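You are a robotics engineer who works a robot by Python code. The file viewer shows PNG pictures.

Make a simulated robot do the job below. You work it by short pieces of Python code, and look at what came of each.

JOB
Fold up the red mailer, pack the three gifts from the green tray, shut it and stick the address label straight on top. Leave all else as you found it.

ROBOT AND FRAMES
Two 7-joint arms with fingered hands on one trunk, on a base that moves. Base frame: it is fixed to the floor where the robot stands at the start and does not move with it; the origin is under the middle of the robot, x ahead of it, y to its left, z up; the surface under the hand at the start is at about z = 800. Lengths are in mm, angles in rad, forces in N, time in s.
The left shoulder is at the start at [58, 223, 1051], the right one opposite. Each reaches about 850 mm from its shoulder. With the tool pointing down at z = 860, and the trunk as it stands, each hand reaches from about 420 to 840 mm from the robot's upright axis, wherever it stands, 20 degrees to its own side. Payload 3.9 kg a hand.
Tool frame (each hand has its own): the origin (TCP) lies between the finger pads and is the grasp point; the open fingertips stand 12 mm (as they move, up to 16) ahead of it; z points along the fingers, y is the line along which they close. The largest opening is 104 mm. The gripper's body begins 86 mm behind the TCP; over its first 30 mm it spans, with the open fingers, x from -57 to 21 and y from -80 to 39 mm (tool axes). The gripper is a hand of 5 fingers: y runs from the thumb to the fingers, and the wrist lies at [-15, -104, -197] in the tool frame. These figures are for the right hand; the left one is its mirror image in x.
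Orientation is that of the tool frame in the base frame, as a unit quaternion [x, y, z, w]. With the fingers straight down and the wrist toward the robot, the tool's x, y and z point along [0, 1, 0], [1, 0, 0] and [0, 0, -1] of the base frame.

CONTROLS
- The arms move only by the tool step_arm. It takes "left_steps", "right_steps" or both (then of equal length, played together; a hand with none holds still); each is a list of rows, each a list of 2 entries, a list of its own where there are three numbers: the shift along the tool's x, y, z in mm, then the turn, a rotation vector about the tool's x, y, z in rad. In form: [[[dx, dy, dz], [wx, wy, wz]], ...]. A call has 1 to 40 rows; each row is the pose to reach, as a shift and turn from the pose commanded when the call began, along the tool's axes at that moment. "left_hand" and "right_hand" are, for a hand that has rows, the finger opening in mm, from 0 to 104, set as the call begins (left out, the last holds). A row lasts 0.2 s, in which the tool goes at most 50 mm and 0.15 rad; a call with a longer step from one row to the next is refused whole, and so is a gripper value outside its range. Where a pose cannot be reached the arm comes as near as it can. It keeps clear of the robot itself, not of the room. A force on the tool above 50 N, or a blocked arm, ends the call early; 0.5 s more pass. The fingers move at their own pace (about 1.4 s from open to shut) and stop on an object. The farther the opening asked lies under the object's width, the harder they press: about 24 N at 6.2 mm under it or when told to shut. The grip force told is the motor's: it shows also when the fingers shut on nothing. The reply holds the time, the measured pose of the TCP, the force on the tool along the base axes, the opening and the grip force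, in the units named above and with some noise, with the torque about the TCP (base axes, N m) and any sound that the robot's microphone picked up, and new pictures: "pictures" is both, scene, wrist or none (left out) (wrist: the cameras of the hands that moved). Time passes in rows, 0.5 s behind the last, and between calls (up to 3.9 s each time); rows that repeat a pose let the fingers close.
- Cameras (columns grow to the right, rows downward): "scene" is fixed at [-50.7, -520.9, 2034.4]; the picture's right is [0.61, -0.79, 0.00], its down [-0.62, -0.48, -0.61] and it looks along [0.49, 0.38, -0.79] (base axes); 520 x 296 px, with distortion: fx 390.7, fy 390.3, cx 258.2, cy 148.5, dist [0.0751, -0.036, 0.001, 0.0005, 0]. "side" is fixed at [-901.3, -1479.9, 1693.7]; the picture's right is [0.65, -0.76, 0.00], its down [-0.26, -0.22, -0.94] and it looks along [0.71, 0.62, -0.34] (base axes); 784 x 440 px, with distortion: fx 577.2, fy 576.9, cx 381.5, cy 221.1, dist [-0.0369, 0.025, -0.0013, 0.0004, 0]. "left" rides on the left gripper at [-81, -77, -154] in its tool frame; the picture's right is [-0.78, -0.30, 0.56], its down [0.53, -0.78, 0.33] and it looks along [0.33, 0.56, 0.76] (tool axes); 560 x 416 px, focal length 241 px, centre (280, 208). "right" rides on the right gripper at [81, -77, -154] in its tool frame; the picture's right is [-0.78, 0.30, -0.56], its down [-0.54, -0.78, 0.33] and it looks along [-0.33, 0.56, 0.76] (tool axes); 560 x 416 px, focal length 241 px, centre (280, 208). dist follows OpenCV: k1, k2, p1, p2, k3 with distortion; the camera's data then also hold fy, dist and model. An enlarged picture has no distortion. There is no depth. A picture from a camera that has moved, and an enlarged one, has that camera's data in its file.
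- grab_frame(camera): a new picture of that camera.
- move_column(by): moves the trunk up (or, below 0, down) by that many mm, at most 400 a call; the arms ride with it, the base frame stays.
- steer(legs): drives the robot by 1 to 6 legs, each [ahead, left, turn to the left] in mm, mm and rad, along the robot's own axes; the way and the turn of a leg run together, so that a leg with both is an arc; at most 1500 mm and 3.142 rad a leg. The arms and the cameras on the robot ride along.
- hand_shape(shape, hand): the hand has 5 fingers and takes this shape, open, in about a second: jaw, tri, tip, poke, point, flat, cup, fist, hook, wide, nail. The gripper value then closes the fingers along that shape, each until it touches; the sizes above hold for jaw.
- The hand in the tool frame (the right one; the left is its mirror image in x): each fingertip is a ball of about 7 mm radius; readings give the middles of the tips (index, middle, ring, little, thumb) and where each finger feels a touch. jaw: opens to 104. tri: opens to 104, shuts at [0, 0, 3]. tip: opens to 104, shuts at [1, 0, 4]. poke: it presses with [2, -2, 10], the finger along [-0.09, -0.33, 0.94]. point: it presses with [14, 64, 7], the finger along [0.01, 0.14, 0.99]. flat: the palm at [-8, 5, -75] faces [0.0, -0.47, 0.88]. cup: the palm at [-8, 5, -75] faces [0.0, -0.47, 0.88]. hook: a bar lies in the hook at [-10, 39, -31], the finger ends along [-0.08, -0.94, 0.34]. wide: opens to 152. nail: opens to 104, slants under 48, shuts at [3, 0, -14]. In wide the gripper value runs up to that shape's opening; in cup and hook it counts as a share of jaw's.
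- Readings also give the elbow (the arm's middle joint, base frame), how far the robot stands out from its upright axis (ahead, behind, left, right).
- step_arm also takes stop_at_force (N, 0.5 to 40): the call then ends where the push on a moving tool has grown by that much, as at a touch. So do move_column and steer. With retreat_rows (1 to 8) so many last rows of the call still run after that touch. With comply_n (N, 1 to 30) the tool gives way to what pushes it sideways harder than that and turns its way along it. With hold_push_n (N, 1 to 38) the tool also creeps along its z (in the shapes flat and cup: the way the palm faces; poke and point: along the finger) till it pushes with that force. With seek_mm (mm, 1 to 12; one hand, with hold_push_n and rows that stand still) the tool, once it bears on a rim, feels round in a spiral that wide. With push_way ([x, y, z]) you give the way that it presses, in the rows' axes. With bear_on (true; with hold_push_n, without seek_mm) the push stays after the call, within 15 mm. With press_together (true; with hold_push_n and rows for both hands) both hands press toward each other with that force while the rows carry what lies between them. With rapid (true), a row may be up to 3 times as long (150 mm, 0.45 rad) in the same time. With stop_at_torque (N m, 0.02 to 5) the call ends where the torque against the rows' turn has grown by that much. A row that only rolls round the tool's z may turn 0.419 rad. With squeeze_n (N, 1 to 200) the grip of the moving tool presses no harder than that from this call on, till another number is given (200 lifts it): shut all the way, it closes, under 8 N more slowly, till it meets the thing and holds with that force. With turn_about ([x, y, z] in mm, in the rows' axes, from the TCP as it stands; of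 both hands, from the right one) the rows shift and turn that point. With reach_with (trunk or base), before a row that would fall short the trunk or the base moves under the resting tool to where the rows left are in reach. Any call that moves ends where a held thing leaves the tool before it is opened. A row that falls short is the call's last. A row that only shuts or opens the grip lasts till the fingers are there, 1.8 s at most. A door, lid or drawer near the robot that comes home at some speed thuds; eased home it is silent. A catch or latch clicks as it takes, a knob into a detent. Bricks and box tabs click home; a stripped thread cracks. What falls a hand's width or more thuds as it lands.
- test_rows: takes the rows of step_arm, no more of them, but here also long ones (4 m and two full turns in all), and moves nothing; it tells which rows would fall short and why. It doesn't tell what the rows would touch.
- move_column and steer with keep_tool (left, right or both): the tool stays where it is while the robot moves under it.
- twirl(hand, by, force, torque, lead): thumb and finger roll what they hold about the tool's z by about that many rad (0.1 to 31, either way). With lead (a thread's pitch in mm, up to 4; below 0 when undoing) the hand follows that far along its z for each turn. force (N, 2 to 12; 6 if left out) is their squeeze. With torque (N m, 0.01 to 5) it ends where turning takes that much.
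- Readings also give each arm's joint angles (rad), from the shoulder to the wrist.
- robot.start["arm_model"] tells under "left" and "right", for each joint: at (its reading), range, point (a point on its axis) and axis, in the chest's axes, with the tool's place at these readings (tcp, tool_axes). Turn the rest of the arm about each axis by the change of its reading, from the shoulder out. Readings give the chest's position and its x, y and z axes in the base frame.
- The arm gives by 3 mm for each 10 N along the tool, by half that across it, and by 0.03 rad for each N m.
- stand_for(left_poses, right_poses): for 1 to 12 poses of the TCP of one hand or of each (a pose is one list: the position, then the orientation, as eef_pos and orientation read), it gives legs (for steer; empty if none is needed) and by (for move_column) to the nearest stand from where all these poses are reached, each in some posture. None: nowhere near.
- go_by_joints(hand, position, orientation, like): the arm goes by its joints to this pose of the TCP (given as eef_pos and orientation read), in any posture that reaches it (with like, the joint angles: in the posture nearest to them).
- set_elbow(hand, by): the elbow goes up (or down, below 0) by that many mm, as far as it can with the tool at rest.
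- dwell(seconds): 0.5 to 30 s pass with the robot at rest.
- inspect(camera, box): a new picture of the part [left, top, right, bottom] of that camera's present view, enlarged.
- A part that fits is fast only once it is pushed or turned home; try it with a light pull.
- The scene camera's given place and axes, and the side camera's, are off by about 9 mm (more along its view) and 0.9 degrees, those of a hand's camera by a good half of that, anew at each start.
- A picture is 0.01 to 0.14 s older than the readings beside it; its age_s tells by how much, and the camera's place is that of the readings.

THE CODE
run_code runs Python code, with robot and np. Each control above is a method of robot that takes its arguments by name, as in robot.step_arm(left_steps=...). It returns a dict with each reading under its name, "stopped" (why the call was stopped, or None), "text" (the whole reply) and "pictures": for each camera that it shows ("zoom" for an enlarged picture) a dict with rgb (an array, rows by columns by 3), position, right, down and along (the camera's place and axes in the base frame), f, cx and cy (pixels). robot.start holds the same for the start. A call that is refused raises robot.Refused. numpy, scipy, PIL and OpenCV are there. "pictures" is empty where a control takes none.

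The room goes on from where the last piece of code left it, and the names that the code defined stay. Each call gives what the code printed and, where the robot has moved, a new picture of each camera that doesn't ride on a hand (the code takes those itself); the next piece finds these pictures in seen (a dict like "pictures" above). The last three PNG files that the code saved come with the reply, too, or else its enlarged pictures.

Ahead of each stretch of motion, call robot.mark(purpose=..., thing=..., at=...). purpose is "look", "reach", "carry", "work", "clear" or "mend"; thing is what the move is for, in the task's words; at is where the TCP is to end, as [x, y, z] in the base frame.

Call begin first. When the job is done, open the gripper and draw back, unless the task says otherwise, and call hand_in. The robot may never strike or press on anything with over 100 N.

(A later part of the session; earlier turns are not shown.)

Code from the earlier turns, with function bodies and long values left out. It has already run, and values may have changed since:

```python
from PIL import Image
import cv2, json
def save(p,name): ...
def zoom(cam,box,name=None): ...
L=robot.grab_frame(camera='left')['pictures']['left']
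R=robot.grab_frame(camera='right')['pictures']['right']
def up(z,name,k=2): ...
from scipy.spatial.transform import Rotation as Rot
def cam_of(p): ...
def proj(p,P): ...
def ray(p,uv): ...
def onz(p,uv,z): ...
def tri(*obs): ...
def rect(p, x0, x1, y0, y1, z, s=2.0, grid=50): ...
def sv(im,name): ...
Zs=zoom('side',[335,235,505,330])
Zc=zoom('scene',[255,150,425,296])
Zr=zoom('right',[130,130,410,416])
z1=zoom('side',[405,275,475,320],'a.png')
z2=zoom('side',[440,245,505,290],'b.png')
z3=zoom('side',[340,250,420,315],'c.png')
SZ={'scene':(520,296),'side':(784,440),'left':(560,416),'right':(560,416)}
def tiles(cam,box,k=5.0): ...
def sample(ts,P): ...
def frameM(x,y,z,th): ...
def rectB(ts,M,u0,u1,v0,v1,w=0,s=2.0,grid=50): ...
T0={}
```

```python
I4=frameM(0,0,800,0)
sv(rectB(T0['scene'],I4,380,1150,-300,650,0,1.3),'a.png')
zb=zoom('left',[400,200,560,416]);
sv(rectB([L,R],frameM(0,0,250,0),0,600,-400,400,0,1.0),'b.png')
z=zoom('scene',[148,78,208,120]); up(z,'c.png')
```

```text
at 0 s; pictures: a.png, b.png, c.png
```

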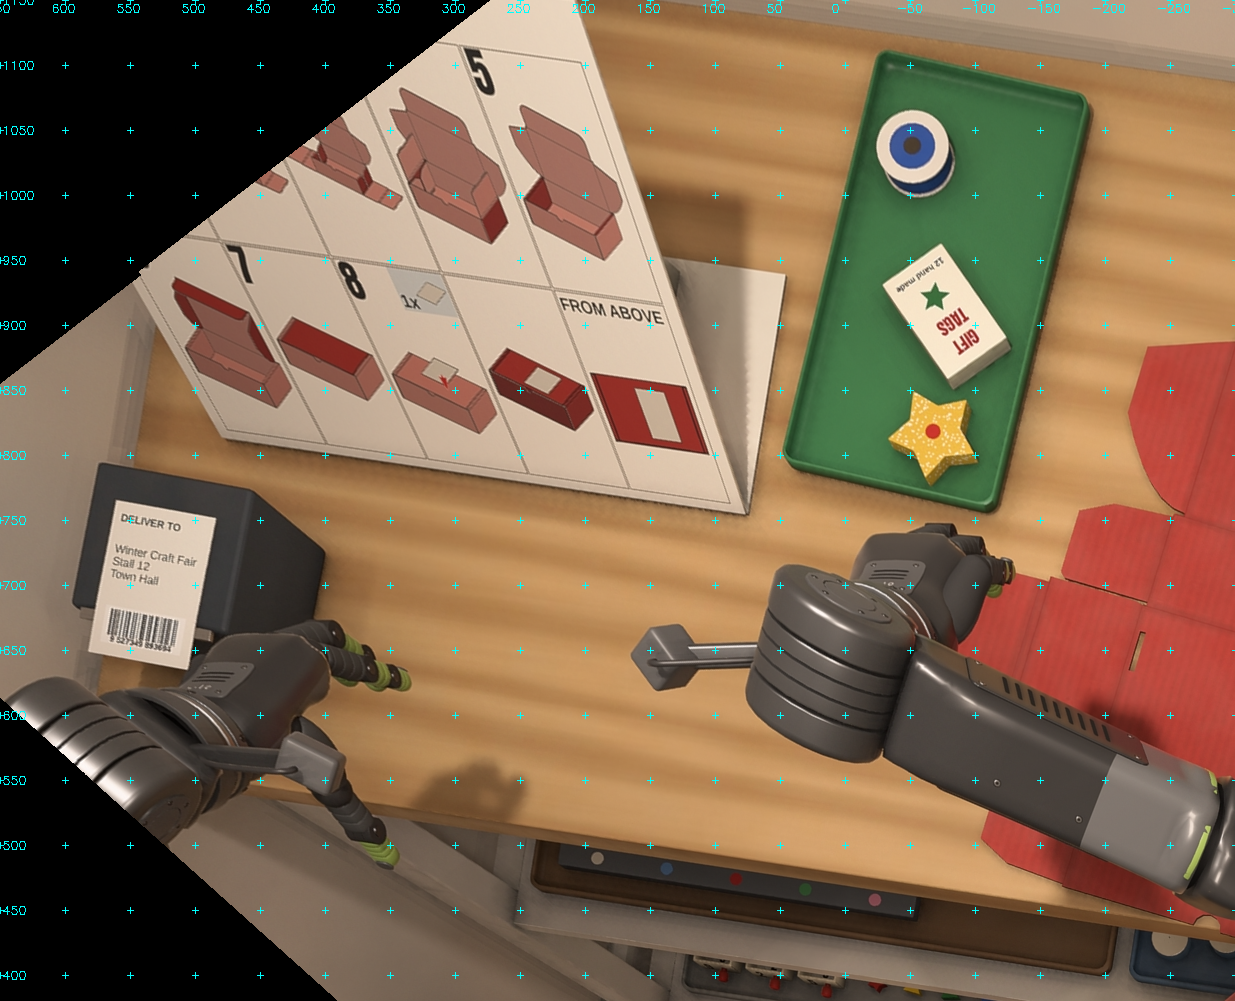

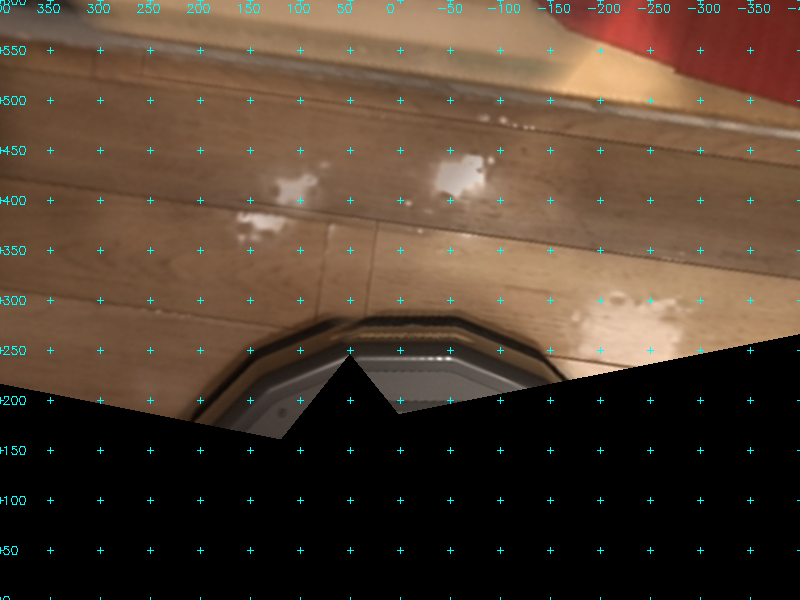

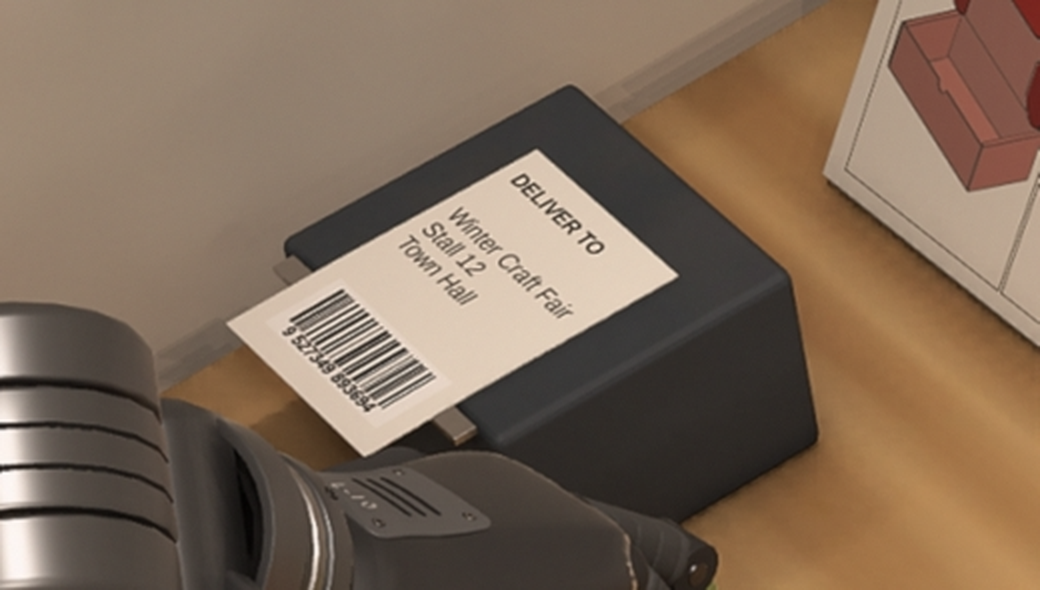

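```python
from scipy.optimize import least_squares
AM=robot.start['arm_model']; S=dict(robot.start)
def fk(h,q,links=False):
    m=AM[h]; T=np.eye(4); pts=[]
    for i in range(7):
        a=np.array(m['axis'][i],float); a/=np.linalg.norm(a); p=np.array(m['point'][i],float)
        pts.append(T[:3,:3]@p+T[:3,3])
        Rr=Rot.from_rotvec(a*(q[i]-m['at'][i])).as_matrix(); Ti=np.eye(4); Ti[:3,:3]=Rr; Ti[:3,3]=p-Rr@p; T=T@Ti
    E=np.eye(4); E[:3,:3]=Rot.from_matrix(np.array(m['tool_axes']).T).as_matrix(); E[:3,3]=m['tcp']
    return (T@E,np.array(pts)) if links else T@E
def chestM(s):
    M=np.eye(4); M[:3,:3]=Rot.from_matrix(np.array(s['chest axes']).T).as_matrix(); M[:3,3]=s['chest position']; return M
def poseM(s,h):
    M=np.eye(4); M[:3,:3]=Rot.from_quat(s[h+'_orientation']).as_matrix(); M[:3,3]=s[h+'_eef_pos']; return M
def ik(h,Tw,C,q0,wq=2.0):
    Tc=np.linalg.inv(C)@Tw; rg=np.array(AM[h]['range']); lo,hi=rg[:,0]+.03,rg[:,1]-.03
    q0=np.clip(q0,lo+1e-3,hi-1e-3)
    def f(q):
        T=fk(h,q); return np.r_[T[:3,3]-Tc[:3,3],300*Rot.from_matrix(T[:3,:3]@Tc[:3,:3].T).as_rotvec(),wq*(q-q0)]
    r=least_squares(f,q0,bounds=(lo,hi),max_nfev=60); e=f(r.x)
    return r.x,np.linalg.norm(e[:3]),np.linalg.norm(e[3:6])/300
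C0=chestM(S)
for h in('left','right'):
    print((C0@fk(h,S[h+'_joint angles']))[:3].round(2), S[h+'_eef_pos'])
    T,p=fk(h,S[h+'_joint angles'],True); print((p@C0[:3,:3].T+C0[:3,3]).round(0))
    print(((np.linalg.inv(T)@np.c_[p,np.ones(7)].T).T[:,:3]).round(0), T[:3,:3].T@np.array(AM[h]['axis'][6]))
RD=np.array([[0,1,0],[1,0,0],[0,0,-1.]]).T
def ori(yaw=0,pitch=0,roll=0):
    # degrees. yaw about up; pitch>0: fingers (tool z) point forward; roll>0: tool z points to the left
    return (Rot.from_euler('z',yaw,degrees=True)*Rot.from_euler('x',roll,degrees=True)*Rot.from_euler('y',-pitch,degrees=True)).as_matrix()@RD
print(ori(0,30,0).round(2))
def mk(Rm,p):
    M=np.eye(4); M[:3,:3]=Rm; M[:3,3]=p; return M
for p in ([480,-60,810],[560,-60,810],[560,-270,810],[700,-150,810]):
    print(p)
    for pit in (-20,0,20,45,70):
        row=[]
        for yaw in (-45,-20,0,30,60,90,120,150):
            q,e,a=ik('right',mk(ori(yaw,pit),p),C0,np.array(S['right_joint angles']))
            row.append('%3d/%.2f'%(e,a))
        print('  pitch',pit,row)
```

```text
[[ -0.     1.    -0.   472.54]
 [  1.     0.    -0.   255.61]
 [ -0.    -0.    -1.   986.  ]] [475.2, 255.7, 985.9]
[[  58.  154. 1050.]
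 [  58.  223. 1050.]
 [ 116.  298. 1023.]
 [ 266.  465.  974.]
 [ 311.  409. 1043.]
 [ 368.  271. 1183.]
 [ 401.  271. 1139.]]
[[-102. -415.  -63.]
 [ -32. -415.  -63.]
 [  42. -356.  -37.]
 [ 210. -206.   12.]
 [ 154. -161.  -57.]
 [  15. -104. -197.]
 [  15.  -71. -153.]] [ 4.01114422e-04 -6.03269127e-01 -7.97498344e-01]
[[ 0.00000e+00  1.00000e+00  0.00000e+00  5.10870e+02]
 [ 1.00000e+00 -0.00000e+00  0.00000e+00 -1.37290e+02]
 [ 0.00000e+00  0.00000e+00 -1.00000e+00  1.02599e+03]] [512.8, -137.4, 1025.2]
[[  58. -154. 1050.]
 [  58. -223. 1050.]
 [ 140. -277. 1046.]
 [ 340. -391. 1049.]
 [ 374. -319. 1107.]
 [ 406. -152. 1223.]
 [ 439. -152. 1179.]]
[[ -16. -453.  -24.]
 [ -86. -453.  -24.]
 [-140. -371.  -20.]
 [-254. -171.  -23.]
 [-181. -137.  -81.]
 [ -15. -104. -197.]
 [ -15.  -71. -153.]] [2.23897224e-04 6.01845872e-01 7.98637494e-01]
[[ 0.    0.87  0.5 ]
 [ 1.    0.    0.  ]
 [ 0.    0.5  -0.87]]
[480, -60, 810]
  pitch -20 ['  0/0.00', '  0/0.00', '  0/0.00', '  0/0.00', '  0/0.00', ' 47/0.25', ' 77/0.38', '120/0.45']
  pitch 0 ['  0/0.00', '  0/0.00', '  0/0.00', '  0/0.00', '  0/0.00', ' 43/0.23', ' 63/0.27', '108/0.37']
  pitch 20 ['  0/0.00', '  0/0.00', '  0/0.00', '  0/0.00', '  0/0.00', '  0/0.00', ' 17/0.09', ' 44/0.25']
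  pitch 45 ['  0/0.00', '  0/0.00', '  6/0.03', '  7/0.04', '  0/0.00', '  0/0.00', '  0/0.00', '295/0.67']
  pitch 70 [' 47/0.28', ' 46/0.24', ' 57/0.25', ' 17/0.10', '  0/0.00', '  0/0.00', '  0/0.00', '252/0.63']
[560, -60, 810]
  pitch -20 ['  0/0.00', '  0/0.00', '  0/0.00', '  0/0.00', ' 23/0.11', ' 63/0.35', ' 91/0.50', '124/0.62']
  pitch 0 ['  0/0.00', '  0/0.00', '  0/0.00', '  0/0.00', ' 14/0.08', ' 58/0.33', ' 39/0.33', ' 44/0.49']
  pitch 20 ['  0/0.00', '  0/0.00', '  0/0.00', '  0/0.00', '  0/0.00', '  0/0.00', '  6/0.06', ' 39/0.26']
  pitch 45 ['  0/0.00', '  0/0.00', ' 11/0.06', '  0/0.00', '  0/0.00', '  0/0.00', ' 10/0.02', ' 67/0.20']
  pitch 70 [' 38/0.19', ' 35/0.11', ' 43/0.22', '  8/0.05', '  0/0.00', '  0/0.00', ' 35/0.09', '272/0.74']
[560, -270, 810]
  pitch -20 ['  0/0.00', '  0/0.00', '  0/0.00', '  5/0.02', ' 53/0.28', ' 95/0.47', '140/0.65', '210/0.77']
  pitch 0 ['  0/0.00', '  0/0.00', '  0/0.00', '  0/0.00', ' 49/0.27', '100/0.51', ' 30/0.42', ' 57/0.64']
  pitch 20 ['  0/0.00', '  0/0.00', '  0/0.00', '  0/0.00', ' 16/0.07', ' 22/0.10', ' 19/0.17', ' 69/0.50']
  pitch 45 ['  0/0.00', ' 26/0.14', ' 12/0.08', '  0/0.00', '  0/0.00', '  0/0.00', ' 42/0.13', '329/0.77']
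  pitch 70 [' 52/0.16', ' 54/0.31', ' 22/0.14', '  0/0.00', '  0/0.00', '  8/0.02', ' 74/0.23', '257/0.69']
[700, -150, 810]
  pitch -20 ['  0/0.00', '  0/0.00', '  0/0.00', ' 28/0.11', ' 72/0.37', ' 97/0.56', '102/0.74', ' 27/0.78']
  pitch 0 ['  0/0.00', '  0/0.00', '  0/0.00', '  5/0.03', ' 56/0.32', ' 16/0.27', ' 50/0.39', ' 86/0.58']
  pitch 20 ['  0/0.00', '  0/0.00', '  0/0.00', '  0/0.00', '  0/0.00', ' 24/0.06', ' 76/0.19', '117/0.43']
  pitch 45 ['  0/0.00', '  0/0.00', ' 25/0.18', '  0/0.00', '  0/0.00', ' 40/0.10', '107/0.25', '154/0.44']
  pitch 70 ['  0/0.00', ' 23/0.17', ' 36/0.27', '  0/0.00', '  0/0.00', ' 61/0.15', '134/0.30', '312/0.89']
at 0 s; pictures: none, as the robot has not moved
```

```python
_A={h:np.array([np.array(a)/np.linalg.norm(a) for a in AM[h]['axis']]) for h in AM}
_P={h:np.array(AM[h]['point'],float) for h in AM}
_K={h:[np.array([[0,-a[2],a[1]],[a[2],0,-a[0]],[-a[1],a[0],0]]) for a in _A[h]] for h in AM}
_E={h:(Rot.from_matrix(np.array(AM[h]['tool_axes']).T).as_matrix(),np.array(AM[h]['tcp'],float)) for h in AM}
def fkj(h,q):
    Rm=np.eye(3);t=np.zeros(3);ps=np.zeros((7,3));ax=np.zeros((7,3))
    for i in range(7):
        ps[i]=Rm@_P[h][i]+t; ax[i]=Rm@_A[h][i]; d=q[i]-AM[h]['at'][i]; K=_K[h][i]
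        Ri=np.eye(3)+np.sin(d)*K+(1-np.cos(d))*K@K
        t=t+Rm@(_P[h][i]-Ri@_P[h][i]); Rm=Rm@Ri
    p=Rm@_E[h][1]+t
    return Rm@_E[h][0],p,np.vstack([np.cross(ax,p-ps).T,300*ax.T]),ps
def rv(Rm):
    return cv2.Rodrigues(Rm)[0].ravel()
def ik2(h,Tw,C,q0,n=60):
    Tc=np.linalg.inv(C)@Tw; rg=np.array(AM[h]['range']); lo,hi=rg[:,0]+.03,rg[:,1]-.03
    q=np.clip(np.array(q0,float),lo,hi)
    for it in range(n):
        Rm,p,J,ps=fkj(h,q); e=np.r_[Tc[:3,3]-p,300*rv(Tc[:3,:3]@Rm.T)]
        if np.linalg.norm(e)<0.3: break
        free=np.ones(7,bool)
        for k in range(3):
            Jf=J*free; dq=Jf.T@np.linalg.solve(Jf@Jf.T+100*np.eye(6),e)
            bad=((q<=lo+1e-6)&(dq<0))|((q>=hi-1e-6)&(dq>0))
            if not bad.any(): break
            free&=~bad
        m=np.abs(dq).max()
        if m>0.3: dq*=0.3/m
        q=np.clip(q+dq,lo,hi)
    return q,np.linalg.norm(e)
for dz in (0,100,200):
  C=C0.copy(); C[2,3]+=dz
  for p in ([540,-60,810],[540,-260,810],[700,-150,810]):
    print('dz',dz,p)
    for pit in (-20,0,20,45,70):
        row=[]
        for yaw in (-45,-20,0,30,45,60,75,90,120):
            q=np.array(S['right_joint angles'])
            for f_ in (.25,.5,.75,1):
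                q,e=ik2('right',mk(ori(yaw*f_,pit*f_),p),C,q)
            row.append('%3d'%e)
        print('  pitch %3d'%pit,' '.join(row))
```

```text
dz 0 [540, -60, 810]
  pitch -20   0   0   0   0   0  69 188 198 166
  pitch   0   0   0   0   0   0  33 125 107 107
  pitch  20   0   0   0   0   0   0   0   0  22
  pitch  45   0   0  18   2   0   0   0   0   0
  pitch  70  76  62  79 176   0   0   0   0  49
dz 0 [540, -260, 810]
  pitch -20   0   0   0   0  71  90 126 160 233
  pitch   0   0   0   0   0  48  85 130 173 135
  pitch  20   0   0   0   0  29  31  41  48  65
  pitch  45   0  44  31   0   0   0   0   0  41
  pitch  70  86 109  51   0   0   0   0   0  87
dz 0 [700, -150, 810]
  pitch -20   0   0   0  74 166 165 166 195 245
  pitch   0   0   0   0  21  96 172  73  81 127
  pitch  20   0   0   0   0  66   0   0  37 112
  pitch  45   0   0  58   0   0   0  11  60 134
  pitch  70   0  55 129   0   0   0  39  90 165
dz 100 [540, -60, 810]
  pitch -20   0   0   0   0   0  76 161  94 147
  pitch   0   0   0   0   0   0  37  51  52 107
  pitch  20   0   0   0   0   0   0   0   0  27
  pitch  45   0   0  50 155   0   0   0   0  30
  pitch  70  52  67 115 215 267   0   0   0  74
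dz 100 [540, -260, 810]
  pitch -20   0   0   0   0  71  72 104 137 204
  pitch   0   0   0   0   0  24  66 107 146 126
  pitch  20   0   6  40   0   0   0   3  19  44
  pitch  45   0  66  40   0   0   0   0   0  84
  pitch  70  70 133  57   0   0   0   0  41 163
dz 100 [700, -150, 810]
  pitch -20   0   0   0  77 149 217 152 178 193
  pitch   0   0   0   0  27  82 124  61  76 132
  pitch  20   0   0   0   0   0   0  16  53 130
  pitch  45   0   7  81   0   0   0  42  90 168
  pitch  70  10  80 155   0   0  36  83 128 199
dz 200 [540, -60, 810]
  pitch -20   0   0   0   0   0  55  57  84 137
  pitch   0   0   0   0   0   0  27  14  37 100
  pitch  20   0   0  15   1   0   0   0   0  31
  pitch  45   0   8  82 184   0   0   0   0  69
  pitch  70  26  86 152 256 307 362  16  48 114
dz 200 [540, -260, 810]
  pitch -20   0   0   0   0  44  61  89 118 167
  pitch   0   0   0   0   0   6  22  43  68 109
  pitch  20   0  28  27   0   0   0   0   0  54
  pitch  45   0  83  46   0   0   0   0  37  96
  pitch  70  30 123  54   0   0  22  55  85 169
dz 200 [700, -150, 810]
  pitch -20  25  19  26  70 166 179 146 169 184
  pitch   0   0   0   0  41 133  39  56  86 141
  pitch  20   0   0  14   0   0  19  54  88 157
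  pitch  45  13  26 100   0   0  47  86 130 203
  pitch  70  71 108 179  26  58  93 130 175 234
at 0 s; pictures: none, as the robot has not moved
```

```python
B=frameM(586,-301,800,np.radians(-15.8))
def PB(u,v,w,yaw=0,pitch=0,roll=0,tip=(0,0,0),Bm=None):
    Bm=B if Bm is None else Bm
    Rm=Bm[:3,:3]@ori(yaw,pitch,roll); p=Bm[:3,:3]@np.array([u,v,w],float)+Bm[:3,3]-Rm@np.array(tip,float)
    return mk(Rm,p)
def p7(M): return [float(x) for x in M[:3,3]]+[float(x) for x in Rot.from_matrix(M[:3,:3]).as_quat()]
far=PB(284,-130,0,10,-10,tip=(3,25,0)); near=PB(-150,-100,-5,30,35,tip=(3,-25,-5)); hold=PB(0,60,3,-40,10)
for nm,ps in (('far',[far]),('near',[near]),('both',[far,near]),('tuck',[PB(365,-60,0,0,-10,tip=(3,25,0))])):
    r=robot.stand_for(right_poses=[p7(p) for p in ps],left_poses=[p7(hold)]); print(nm,r['text'])
for D in (480,520,560,600):
    Rb=B@frameM(-D,0,-800,0)
    for dz in (-100,0,100):
        C=Rb@C0; C[2,3]+=dz; o=[]
        for h,p in(('right',far),('right',near),('left',hold)):
            q0=np.array(S[h+'_joint angles']); T0_=C@fk(h,q0); q=q0
            for f_ in np.linspace(.1,1,10):
                Ti=mk(T0_[:3,:3]@Rot.from_rotvec(f_*rv(T0_[:3,:3].T@p[:3,:3])).as_matrix(),T0_[:3,3]*(1-f_)+f_*p[:3,3]); q,e=ik2(h,Ti,C,q)
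            o.append((round(e),q.round(1).tolist()))
        print(D,dz,o)
```

```text
far legs: [[225.0, -75.0, 0.0]]
by: 0.0
near legs: [[150.0, 0.0, 0.0]]
by: 0.0
both legs: [[225.0, 0.0, 0.0], [0.0, 0.0, 0.262]]
by: 0.0
tuck legs: [[225.0, -150.0, 0.0]]
by: -100.0
480 -100 [(1, [1.9, 0.1, -1.6, 0.5, -1.6, 1.2, -3.0]), (97, [1.4, 1.2, -1.4, 2.5, -2.8, 0.7, -1.9]), (0, [1.1, 0.6, -0.7, 2.2, 0.9, -1.5, 0.5])]
480 0 [(0, [1.6, 0.1, -1.2, 0.5, -2.1, 1.2, -3.0]), (47, [-0.1, 0.6, -0.3, 2.5, -2.8, 0.7, -3.0]), (0, [0.9, 0.6, -0.8, 2.1, 0.7, -1.3, 0.4])]
480 100 [(7, [1.6, 0.1, -1.7, 0.4, -1.6, 0.9, -3.0]), (36, [-0.3, 0.6, -0.3, 2.4, -2.8, 0.4, -3.0]), (0, [0.7, 0.6, -0.9, 2.0, 0.6, -1.0, 0.4])]
520 -100 [(31, [1.8, 0.1, -1.6, 0.4, -1.6, 1.1, -3.0]), (62, [1.4, 1.1, -1.4, 2.5, -2.8, 0.8, -1.9]), (0, [1.2, 0.5, -0.7, 2.0, 0.9, -1.4, 0.4])]
520 0 [(29, [1.7, 0.1, -1.7, 0.4, -1.6, 1.0, -3.0]), (20, [-0.0, 0.5, -0.3, 2.5, -2.8, 0.8, -3.0]), (0, [1.0, 0.6, -0.8, 2.0, 0.8, -1.2, 0.3])]
520 100 [(39, [1.6, 0.1, -1.7, 0.3, -1.6, 0.8, -3.0]), (26, [-0.1, 0.6, -0.4, 2.3, -2.8, 0.5, -3.0]), (0, [0.8, 0.6, -0.9, 1.9, 0.7, -1.0, 0.3])]
560 -100 [(63, [1.9, 0.1, -1.8, 0.3, -1.4, 1.0, -3.0]), (26, [1.2, 1.0, -1.2, 2.5, -2.8, 0.9, -2.0]), (0, [1.2, 0.5, -0.7, 1.8, 0.9, -1.4, 0.3])]
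560 0 [(61, [1.7, 0.1, -1.9, 0.3, -1.4, 0.9, -3.0]), (1, [0.1, 0.5, -0.3, 2.4, -2.8, 0.9, -3.0]), (0, [1.0, 0.5, -0.8, 1.8, 0.8, -1.2, 0.2])]
560 100 [(71, [1.6, 0.0, -1.7, 0.3, -1.6, 0.8, -3.0]), (17, [0.0, 0.6, -0.4, 2.2, -2.8, 0.5, -3.0]), (0, [0.9, 0.5, -0.9, 1.7, 0.7, -0.9, 0.2])]
600 -100 [(95, [1.8, 0.0, -1.8, 0.3, -1.4, 1.0, -3.0]), (0, [1.0, 1.0, -1.0, 2.4, -2.8, 1.0, -2.2]), (0, [1.3, 0.4, -0.8, 1.7, 1.0, -1.3, 0.2])]
600 0 [(94, [1.7, 0.0, -1.8, 0.3, -1.4, 0.8, -3.0]), (0, [0.3, 0.5, -0.4, 2.3, -2.8, 0.9, -2.9]), (0, [1.1, 0.5, -0.8, 1.7, 0.9, -1.1, 0.1])]
600 100 [(155, [1.5, 0.1, -1.8, 0.4, -1.5, 0.8, -2.8]), (8, [0.1, 0.5, -0.4, 2.1, -2.8, 0.5, -3.0]), (0, [0.9, 0.5, -0.9, 1.5, 0.8, -0.9, 0.1])]
at 0 s; pictures: scene, side
```

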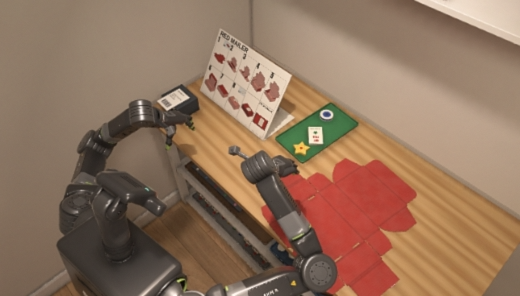

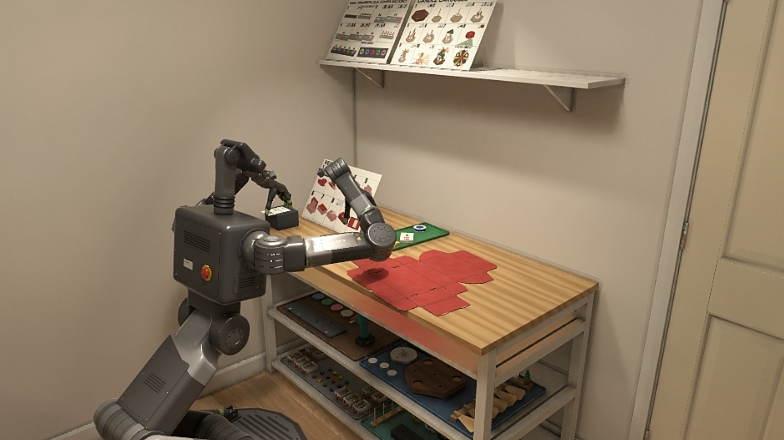

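```python
qR=np.array(S['right_joint angles']); qF=qR+np.array([0,0,0,0,np.pi,0,np.pi]); qF[5]*=-1
print(qF, (fk('right',qF)-fk('right',qR)).round(2)[:3])
def interp(A_,B_,f_):
    return mk(A_[:3,:3]@Rot.from_rotvec(f_*rv(A_[:3,:3].T@B_[:3,:3])).as_matrix(),A_[:3,3]*(1-f_)+f_*B_[:3,3])
def track(h,p,C,q0,n=8):
    T0_=C@fk(h,q0); q=np.array(q0)
    for f_ in np.linspace(1/n,1,n): q,e=ik2(h,interp(T0_,p,f_),C,q)
    return q,e
for p in ([540,-60,810],[540,-260,810],[700,-150,810],[400,-120,810]):
    print(p)
    for pit in (-20,0,20,45,70):
        print('  pitch %3d'%pit,' '.join('%3d'%track('right',mk(ori(yaw,pit),p),C0,qF)[1] for yaw in (-45,-20,0,30,45,60,75,90,120)))
for D in (480,520,560,600):
    C=B@frameM(-D,0,-800,0)@C0
    print(D,[(round(e),q.round(1).tolist()) for q,e in (track('right',far,C,qF),track('right',near,C,qF))])
```

```text
[ 1.691       0.586      -0.916       1.916       1.08359265 -1.936
  1.04759265] [[ 0.   -0.    0.   -0.03]
 [ 0.   -0.   -0.    0.01]
 [-0.    0.    0.   -0.  ]]
[540, -60, 810]
  pitch -20   0   0   0   0   0   0   0   0   0
  pitch   0   0   0   0   0   0   0   0   0   0
  pitch  20   0   0   0   0   0   0   0   0   0
  pitch  45   0   0   0   0   0   0   0   0   0
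  pitch  70  76   0   0   0   0   0   0   0  30
[540, -260, 810]
  pitch -20   0   0   0   0   0   0   0   0   0
  pitch   0   0   0   0   0   0   0   0   0   0
  pitch  20   0   0   0   0   0   0   0   0   0
  pitch  45   0   0   0   0   0   0   0   0  41
  pitch  70  86   0   0   0   0   0   0   0  87
[700, -150, 810]
  pitch -20   0   0   0   0   1  12  20  28  37
  pitch   0   0   0   0   0   0   0   0  28  72
  pitch  20   0   0   0   0   0   0   0  38 103
  pitch  45   0   0   0   0   0   0  13  58 134
  pitch  70   0   0   0   0   0   0  39  86 168
[400, -120, 810]
  pitch -20   0   0   0   0   0   0   0   0   0
  pitch   0   0   0   0   0   0   0   0   0   0
  pitch  20   0   0  24  16   0   0   0   0   0
  pitch  45  39  38   7   1   0   0   0   0   0
  pitch  70 111 121   0   0   0   0   0   0   0
480 [(0, [1.6, 0.1, -1.1, 0.5, 1.0, -1.2, 0.2]), (45, [0.8, 1.1, -1.5, 2.5, -0.6, -0.9, 1.5])]
520 [(34, [1.7, -0.1, -1.1, 0.1, 1.1, -1.0, -0.1]), (19, [0.8, 1.1, -1.4, 2.5, -0.3, -0.9, 1.4])]
560 [(75, [1.6, -0.1, -1.2, 0.1, 1.2, -1.0, -0.1]), (0, [0.8, 1.0, -1.1, 2.4, -0.2, -0.9, 1.2])]
600 [(115, [1.6, 0.1, -1.4, 0.4, 1.3, -1.0, 0.1]), (0, [0.8, 1.0, -1.1, 2.3, -0.0, -0.8, 1.1])]
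at 0 s; pictures: none, as the robot has not moved
```

```python
LOG=[]
def upd(r,show=True):
    for k,v in r.items():
        if k not in('pictures',): S[k]=v
    if show:
        print('t',r.get('t'),'stopped:',r.get('stopped'))
        for h in('left','right'):
            if h+'_eef_pos' in r:
                M=np.linalg.inv(B)@poseM(r,h)
                print(' ',h[0],'uvw',M[:3,3].round(1),'F',(B[:3,:3].T@np.array(r[h+'_force'])).round(1),'w',r[h+'_gripper_width'],'g',r[h+'_grip_force'],'q',np.round(r[h+'_joint angles'],2).tolist())
        known=('t:','left_','right_','trunk','robot x','stands out','chest')
        for ln in r['text'].split('\n'):
            if ln.strip() and (not ln.startswith(known) or 'touch' in ln or 'feel' in ln): print('  >',ln)
    return r
def leg_to(x,y,th):
    x0,y0,t0=S['robot x, y, heading']; d=th-t0
    dw=np.array([x-x0,y-y0]); a=t0+d/2; k=np.sinc(d/2/np.pi)
    return [float((dw[0]*np.cos(a)+dw[1]*np.sin(a))/k),float((-dw[0]*np.sin(a)+dw[1]*np.cos(a))/k),float(d)]
tg=(B@np.array([-570,0,0,1]))[:2]; lg=leg_to(*tg,np.radians(-15.8)); print(tg,lg)
Rb=B@frameM(-570,0,-800,0)
robot.mark(purpose='reach',thing='red mailer',at=[float(x) for x in (Rb@np.r_[S['right_eef_pos'],1])[:3]])
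r=upd(robot.steer(legs=[lg])); print(r['text'])
L1=robot.grab_frame(camera='left')['pictures']['left']; R1=robot.grab_frame(camera='right')['pictures']['right']
save(L1,'a.png'); save(R1,'b.png')
```

```text
[  37.53574369 -145.80025919] [59.077375971955476, -142.83233921830157, -0.27676202181510406]
t 1.8 stopped: None
  l uvw [-92.1 251.9 185.1] F [-0.1  0.5  0.5] w 103.7 g 0.1 q [1.31, 0.86, -0.52, 2.13, 1.08, -1.96, 0.82]
  r uvw [ -55.  -140.7  225.7] F [-0.3 -0.2 -0.2] w 103.6 g 0.1 q [1.69, 0.59, -0.92, 1.91, -2.06, 1.94, -2.1]
t: 1.8
left_eef_pos: [566.0, -33.5, 985.1]
left_orientation: [0.798, 0.603, -0.002, -0.001]
left_force: [0.0, 0.5, 0.5]
left_moment: [0.0, 0.02, 0.05]
left_gripper_width: 103.7
left_grip_force: 0.1
left_shape: jaw
left_fingertips: [[-5.4, 57.8, 2.6], [11.0, 59.4, 4.6], [27.7, 59.4, 0.2], [43.3, 57.7, -19.3], [0.1, -59.5, 1.9]]
left_joint angles: [1.312, 0.859, -0.517, 2.128, 1.077, -1.958, 0.817]
left_elbow: [423.5, 228.1, 976.5]
right_eef_pos: [494.8, -421.4, 1025.7]
right_orientation: [0.798, 0.602, -0.001, -0.002]
right_force: [-0.3, -0.1, -0.2]
right_moment: [0.05, 0.01, 0.01]
right_gripper_width: 103.6
right_grip_force: 0.1
right_shape: jaw
right_fingertips: [[5.5, 58.1, 2.1], [-10.9, 58.9, 4.5], [-28.2, 59.0, -0.4], [-43.0, 56.6, -18.6], [0.8, -59.4, 2.3]]
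right_joint angles: [1.691, 0.586, -0.916, 1.913, -2.058, 1.936, -2.096]
right_elbow: [257.5, -615.5, 1047.7]
trunk travel left (down, up): [-175.0, 216.0]
robot x, y, heading: [40.1, -148.8, -0.275]
stands out: [590.0, 423.0, 544.0, 468.0]
chest position: [57.9, -154.9, 1058.1]
chest axes: [[0.948, -0.2696, -0.169], [0.2736, 0.9618, 0.0003], [0.1625, -0.0466, 0.9856]]
at 2 s; pictures: scene, side, a.png, b.png
```

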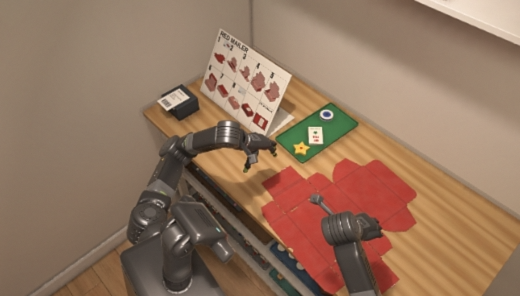

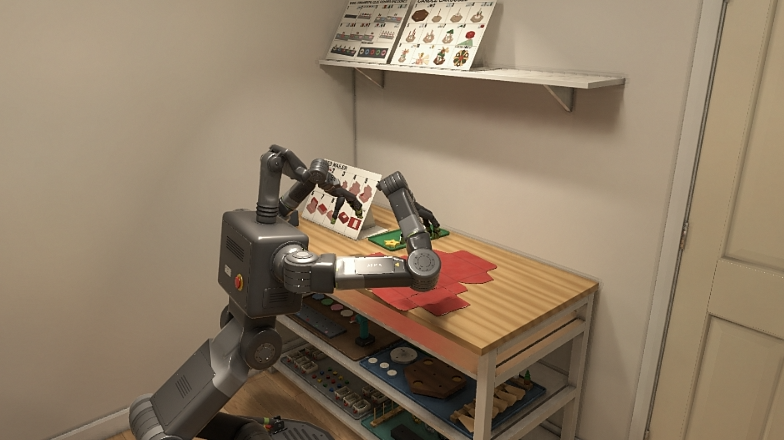

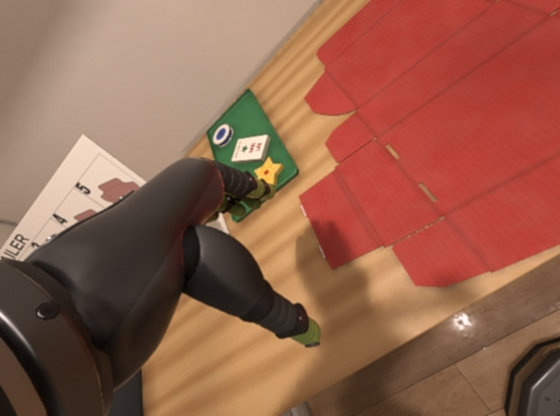

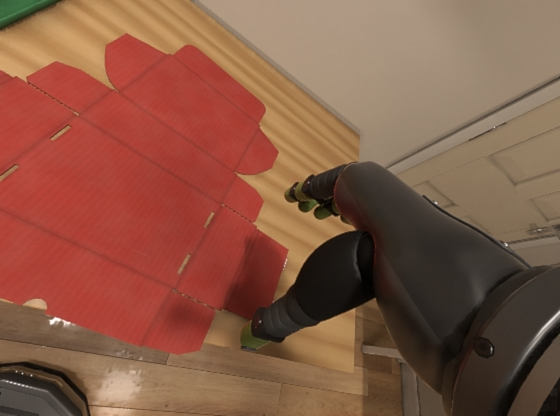

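```python
T1={}
T1['right']=tiles('right',[0,0,330,370],3)
T1['left']=tiles('left',[200,0,560,350],3)
T1['scene']=tiles('scene',[140,70,440,296],5.5)
T1['side']=tiles('side',[255,195,610,360],5.5)
S1=dict(S)
sv(rectB(T1['right'],B,-180,390,-290,290,0,2),'a.png')
sv(rectB(T1['left'],B,-180,390,-290,290,0,2),'b.png')
```

```text
at 2 s; pictures: a.png, b.png
```

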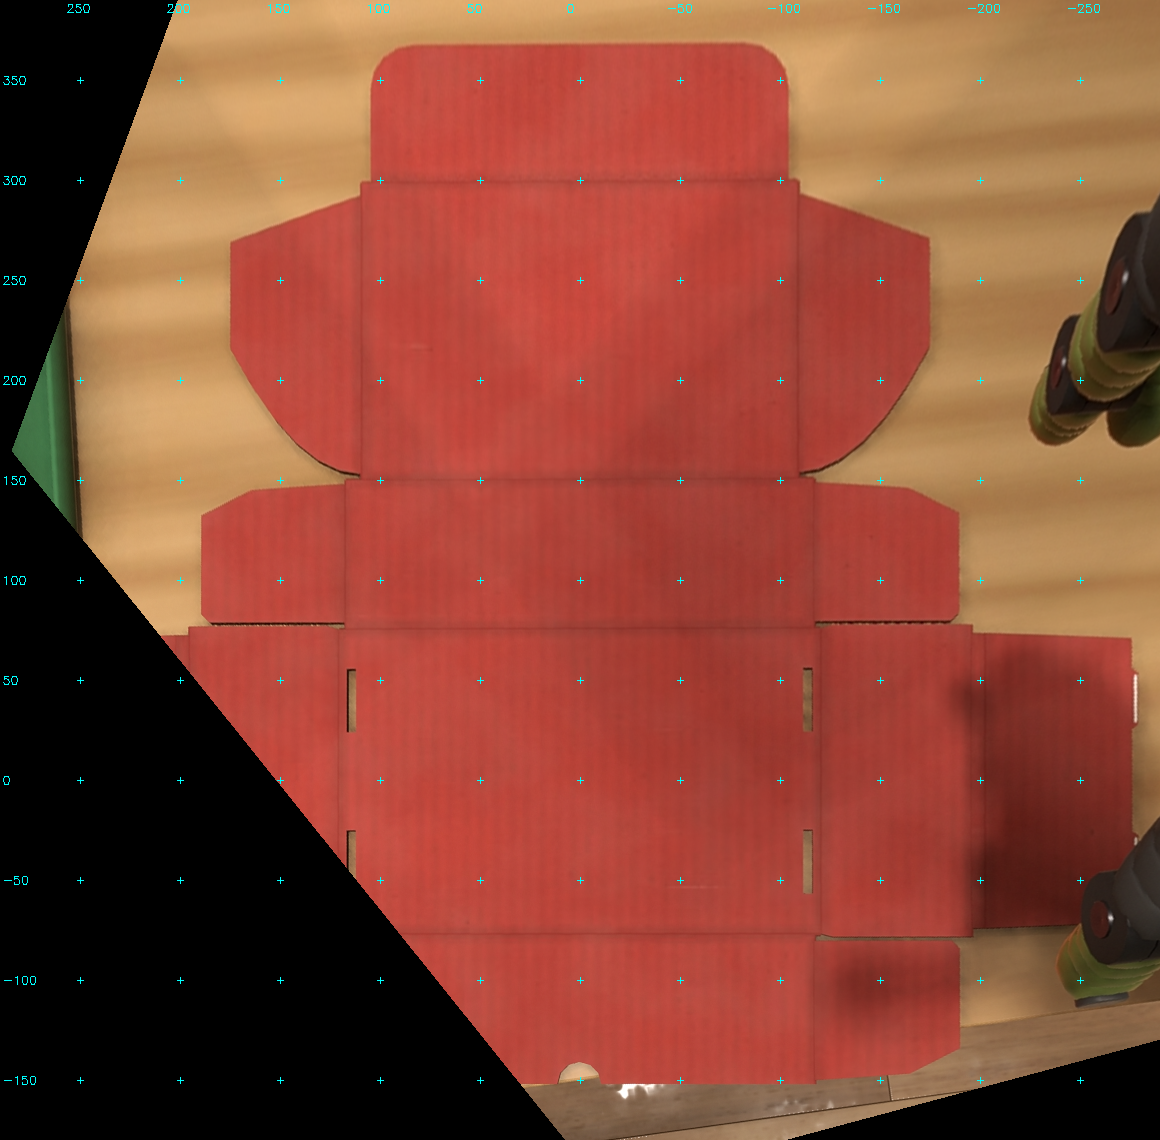

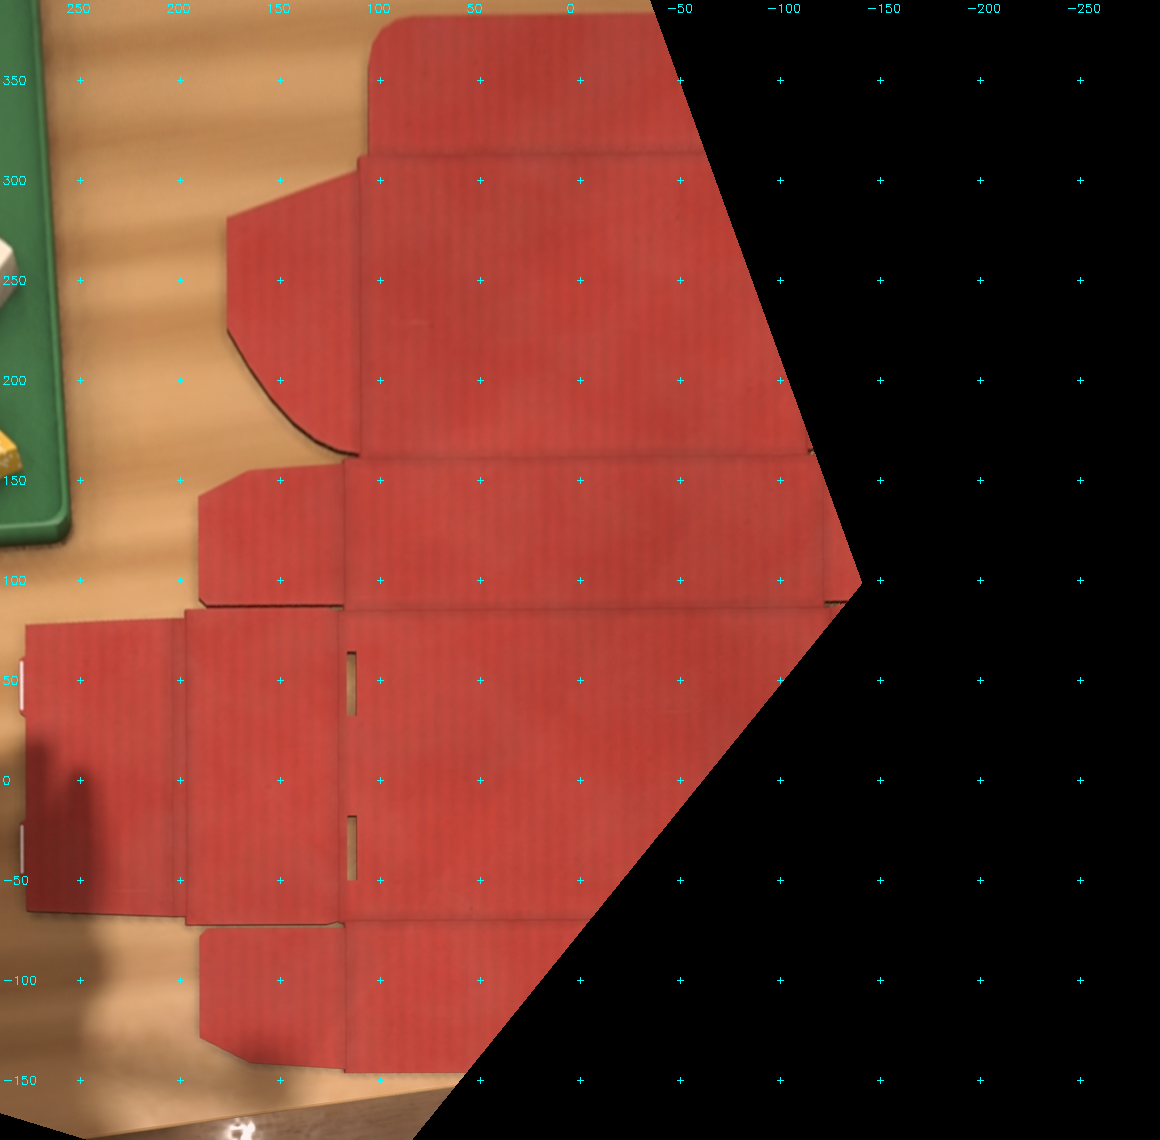

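```python
def tipsW(s,h): 
    M=poseM(s,h); return np.array(s[h+'_fingertips'])@M[:3,:3].T+M[:3,3]
def drawtips(z,s,hs=('left','right'),rad=7):
    im=np.ascontiguousarray(z['rgb']).copy()
    for h in hs:
        for P in tipsW(s,h):
            d=(P-z['position'])@z['along']
            if d<=0: continue
            uv=proj(z,P)
            if np.abs(uv).max()>5000: continue
            cv2.circle(im,(int(round(uv[0])),int(round(uv[1]))),int(round(z['f']*rad/d)),(0,255,255),1); cv2.circle(im,(int(round(uv[0])),int(round(uv[1]))),1,(0,255,255),-1)
    return im
ZA=zoom('right',[270,165,350,225]); ZB=zoom('right',[220,300,300,360]); ZC=zoom('left',[210,165,290,225]); ZD=zoom('left',[270,300,350,360])
sv(np.vstack([np.hstack([drawtips(ZA,S),drawtips(ZB,S)]),np.hstack([drawtips(ZC,S),drawtips(ZD,S)])]),'a.png')
for z,h in((ZA,'right'),(ZB,'right'),(ZC,'left'),(ZD,'left')): print(proj(z,tipsW(S,h)).round(0).tolist(),z['f'])
ZE=zoom('scene',[225,125,295,175]); ZF=zoom('side',[325,190,445,245])
sv(cv2.resize(drawtips(ZE,S),None,fx=2,fy=2),'b.png'); sv(drawtips(ZF,S),'c.png')
```

```text
[[163.0, 192.0], [246.0, 262.0], [363.0, 318.0], [538.0, 347.0], [-137.0, 1166.0]] 1669.8
[[510.0, -744.0], [593.0, -674.0], [710.0, -618.0], [885.0, -589.0], [209.0, 230.0]] 1669.8
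[[400.0, 218.0], [315.0, 281.0], [204.0, 336.0], [19.0, 362.0], [687.0, 1195.0]] 1669.8
[[-16.0, -718.0], [-101.0, -655.0], [-212.0, -600.0], [-397.0, -574.0], [271.0, 259.0]] 1669.8
at 2 s; pictures: a.png, b.png, c.png
```

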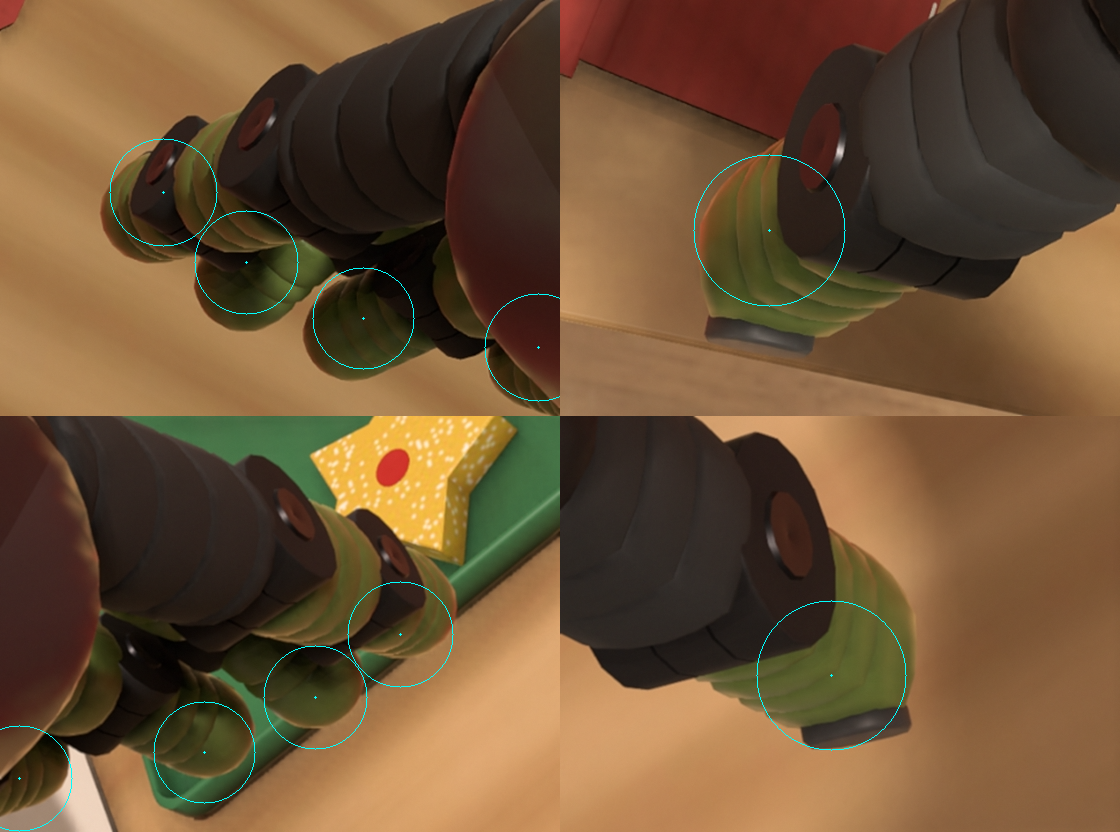

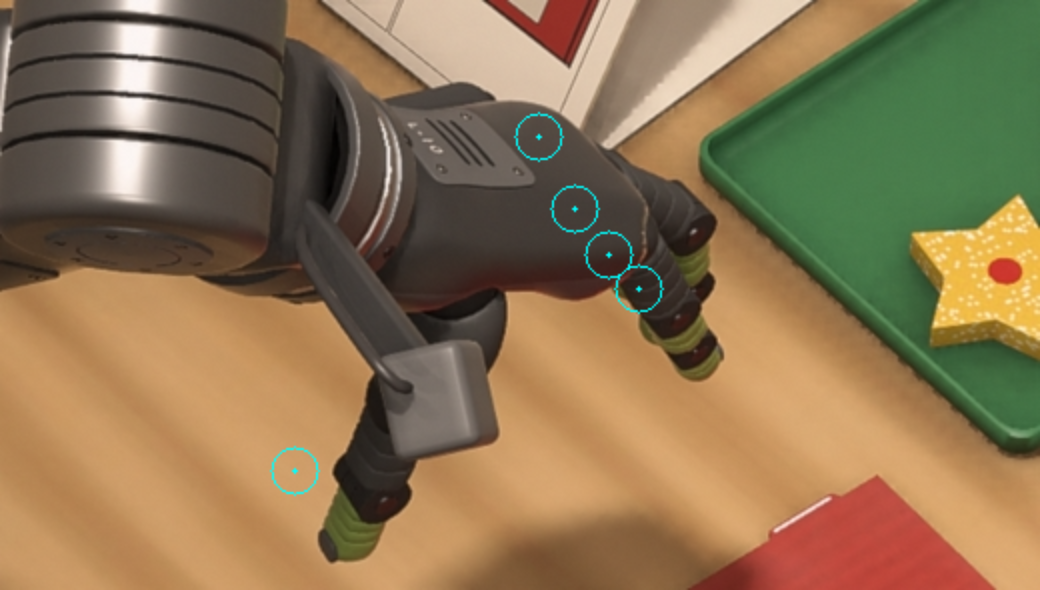

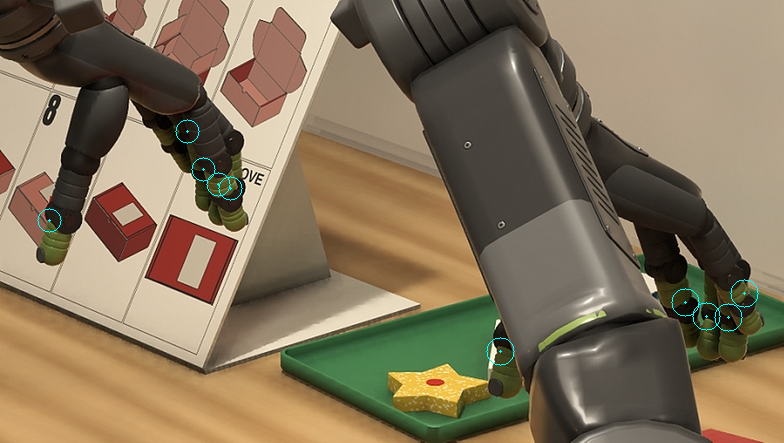

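```python
views={'side0':(T0['side'][0],frameM(567,-320,800,np.radians(-15.2)),'side'),'scene0':(T0['scene'][0],frameM(578,-322,800,np.radians(-15.8)),'scene'),
'r0':(T0['right'][0],B,'right'),'r1':(T1['right'][0],B,'right'),'l1':(T1['left'][0],B,'left')}
F={
('tuck',1):dict(side0=(372,190),scene0=(371,183),r0=(358,183),r1=(361,182),l1=(358,157)),
('tuck',-1):dict(scene0=(805,185),r1=(799,180)),
('flapfar',1):dict(side0=(243,249),scene0=(242,241),r0=(229,242),r1=(230,242),l1=(227,217)),
('flapnear',1):dict(side0=(242,355),scene0=(240,346),r0=(229,353),r1=(230,349),l1=(227,329)),
('flapfar',-1):dict(side0=(925,249),scene0=(932,245),r1=(930,238)),
('flapnear',-1):dict(side0=(925,355),scene0=(931,352),r1=(930,348)),
('earB',1):dict(side0=(212,521),scene0=(209,511),r0=(201,515),r1=(201,515),l1=(198,496)),
('earB',-1):dict(side0=(951,520),scene0=(956,518),r1=(959,513)),
('slotB',1):dict(side0=(357,703),scene0=(354,696),r0=(350,699),r1=(351.5,700),l1=(351.5,684)),
('slotF',1):dict(side0=(356,862),r0=(350,860),l1=(351.5,848)),
('slotB',-1):dict(side0=(802,702),scene0=(803,700),r1=(808,700)),
('slotF',-1):dict(side0=(800,861),scene0=(801,860),r0=(808,859),r1=(808,862)),
('rollfar',-1):dict(side0=(1117,644),scene0=(1123,643),r0=(1133,635),r1=(1131,638)),
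('rollnear',-1):dict(side0=(1115,922),r0=(1134,918)),
('earF',1):dict(side0=(207,1044),scene0=(200,1039),r0=(201,1046),l1=(200,1037)),
('earF',-1):dict(side0=(947,1043),r1=(960,1048)),
('notch',0):dict(side0=(578,1060),scene0=(574,1057),r0=(578,1060),r1=(579,1062)),
('sidefar',-1):dict(side0=(963,630),scene0=(968,628),r0=(972,622),r1=(972,625)),
('sidefar',1):dict(r0=(187,626),r1=(189,627),l1=(185,609),scene0=(194,622)),
('rollfar',1):dict(r0=(30,640),l1=(26,625)),
('rollnear',1):dict(r0=(31,922),l1=(27,911))}
OBS=[];init={}
for (nm,sg),o in F.items():
    for vn,(c,r_) in o.items():
        p,M,cam=views[vn]; uv=np.array([390-r_/2,290-c/2,0]); P=M[:3,:3]@uv+M[:3,3]
        OBS.append((cam,cam_of(p),proj(p,P),nm,sg))
        if vn[0]=='r': init[nm]=[uv[0],abs(uv[1])]
names=list(init)
tr,tl=tipsW(S1,'right'),tipsW(S1,'left')
KN=[('right',ZA,(151,212),tr[0]),('right',ZA,(245,281),tr[1]),('right',ZA,(353,330),tr[2]),('right',ZB,(215,262),tr[4]),
('left',ZC,(406,192),tl[0]),('left',ZC,(315,260),tl[1]),('left',ZC,(204,310),tl[2]),('left',ZD,(280,237),tl[4]),
('scene',ZE,(348.5,179),tl[0]),('scene',ZE,(173.5,269),tl[4]),('side',ZF,(53,253),tl[4]),('side',ZF,(235,220),tl[0]),('side',ZF,(503,386),tr[4]),('side',ZF,(733,349),tr[1])]
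CAMS=['scene','side','left','right']
def corr(p,c):
    A_=np.array([p['right'],p['down'],p['along']]).T; A2=A_@Rot.from_rotvec(c[:3]).as_matrix()
    q=dict(p); q['right'],q['down'],q['along']=A2.T; q['position']=np.asarray(p['position'])+A_@c[3:6]; return q
def perp(p,uv,P):
    return (proj(p,P)-np.array(uv))/p['f']*((P-p['position'])@p['along'])
ZPRI=[803,8]
def res(x,det=False):
    cs={c:x[6*i:6*i+6] for i,c in enumerate(CAMS)}; M=frameM(*x[24:28]); mp=dict(zip(names,x[28:].reshape(-1,2))); e=[]
    for cam,p,uv,nm,sg in OBS:
        P=M[:3,:3]@np.array([mp[nm][0],mp[nm][1]*sg,0])+M[:3,3]; e+=list(perp(corr(p,cs[cam]),uv,P)/0.6)
    for cam,p,uv,P in KN: e+=list(perp(corr(cam_of(p),cs[cam]),uv,P)/1.2)
    if det: return np.array(e)
    for c in CAMS:
        k=1 if c in('scene','side') else .55
        e+=list(cs[c][:3]/(0.011*k))+list(cs[c][3:]/(np.array([6,6,10])*k))
    e+=[(x[26]-ZPRI[0])/ZPRI[1],(mp['slotB'][0]+mp['slotF'][0])/.1,mp['notch'][1]]
    return np.array(e)
x0=np.r_[np.zeros(24),586,-301,801,np.radians(-15.8),np.array([init[n] for n in names]).ravel()]
sol=least_squares(res,x0,loss='soft_l1'); x=sol.x; sd=np.sqrt(np.diag(np.linalg.inv(sol.jac.T@sol.jac)))
for i,c in enumerate(CAMS): print(c,np.degrees(x[6*i:6*i+3]).round(2),x[6*i+3:6*i+6].round(1))
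print(x[24:27].round(1),np.degrees(x[27]),sd[24:28]); print({n:v.round(1).tolist() for n,v in zip(names,x[28:].reshape(-1,2))})
e=res(x,True); print('rms',e.std(),e[-28:].round(1))
```

```text
scene [ 0.73 -0.77 -0.54] [  1.3  -2.5 -12.3]
side [0.3  0.06 0.17] [ -4.1  -6.6 -10.4]
left [ 0.03 -0.13  0.18] [-0.1  3.5 -1.1]
right [0.27 0.13 0.17] [ 0.1 -1.9 -3.5]
[ 588.4 -298.7  803.7] -15.76434260346514 [0.87772905 0.56260259 0.88593897 0.0010417 ]
{'tuck': [301.7, 110.2], 'flapfar': [271.6, 175.4], 'flapnear': [217.4, 175.6], 'earB': [133.6, 189.9], 'slotB': [40.5, 114.4], 'slotF': [-40.5, 114.3], 'rollfar': [70.7, 275.4], 'rollnear': [-70.9, 275.1], 'earF': [-133.7, 189.9], 'notch': [-141.0, -0.0], 'sidefar': [77.8, 196.4]}
rms 0.982555303762033 [  0.6   0.4  -0.7   0.3   0.1   0.9  -0.3  -1.6  -0.1   0.1   0.5  -0.3
   0.7   0.2  -0.3  -1.6  -0.6  -0.3   1.2  -0.9   0.1  -0.   -0.8   0.1
   0.3  -1.1 -10.4  -0.5]
at 2 s; pictures: none, as the robot has not moved
```

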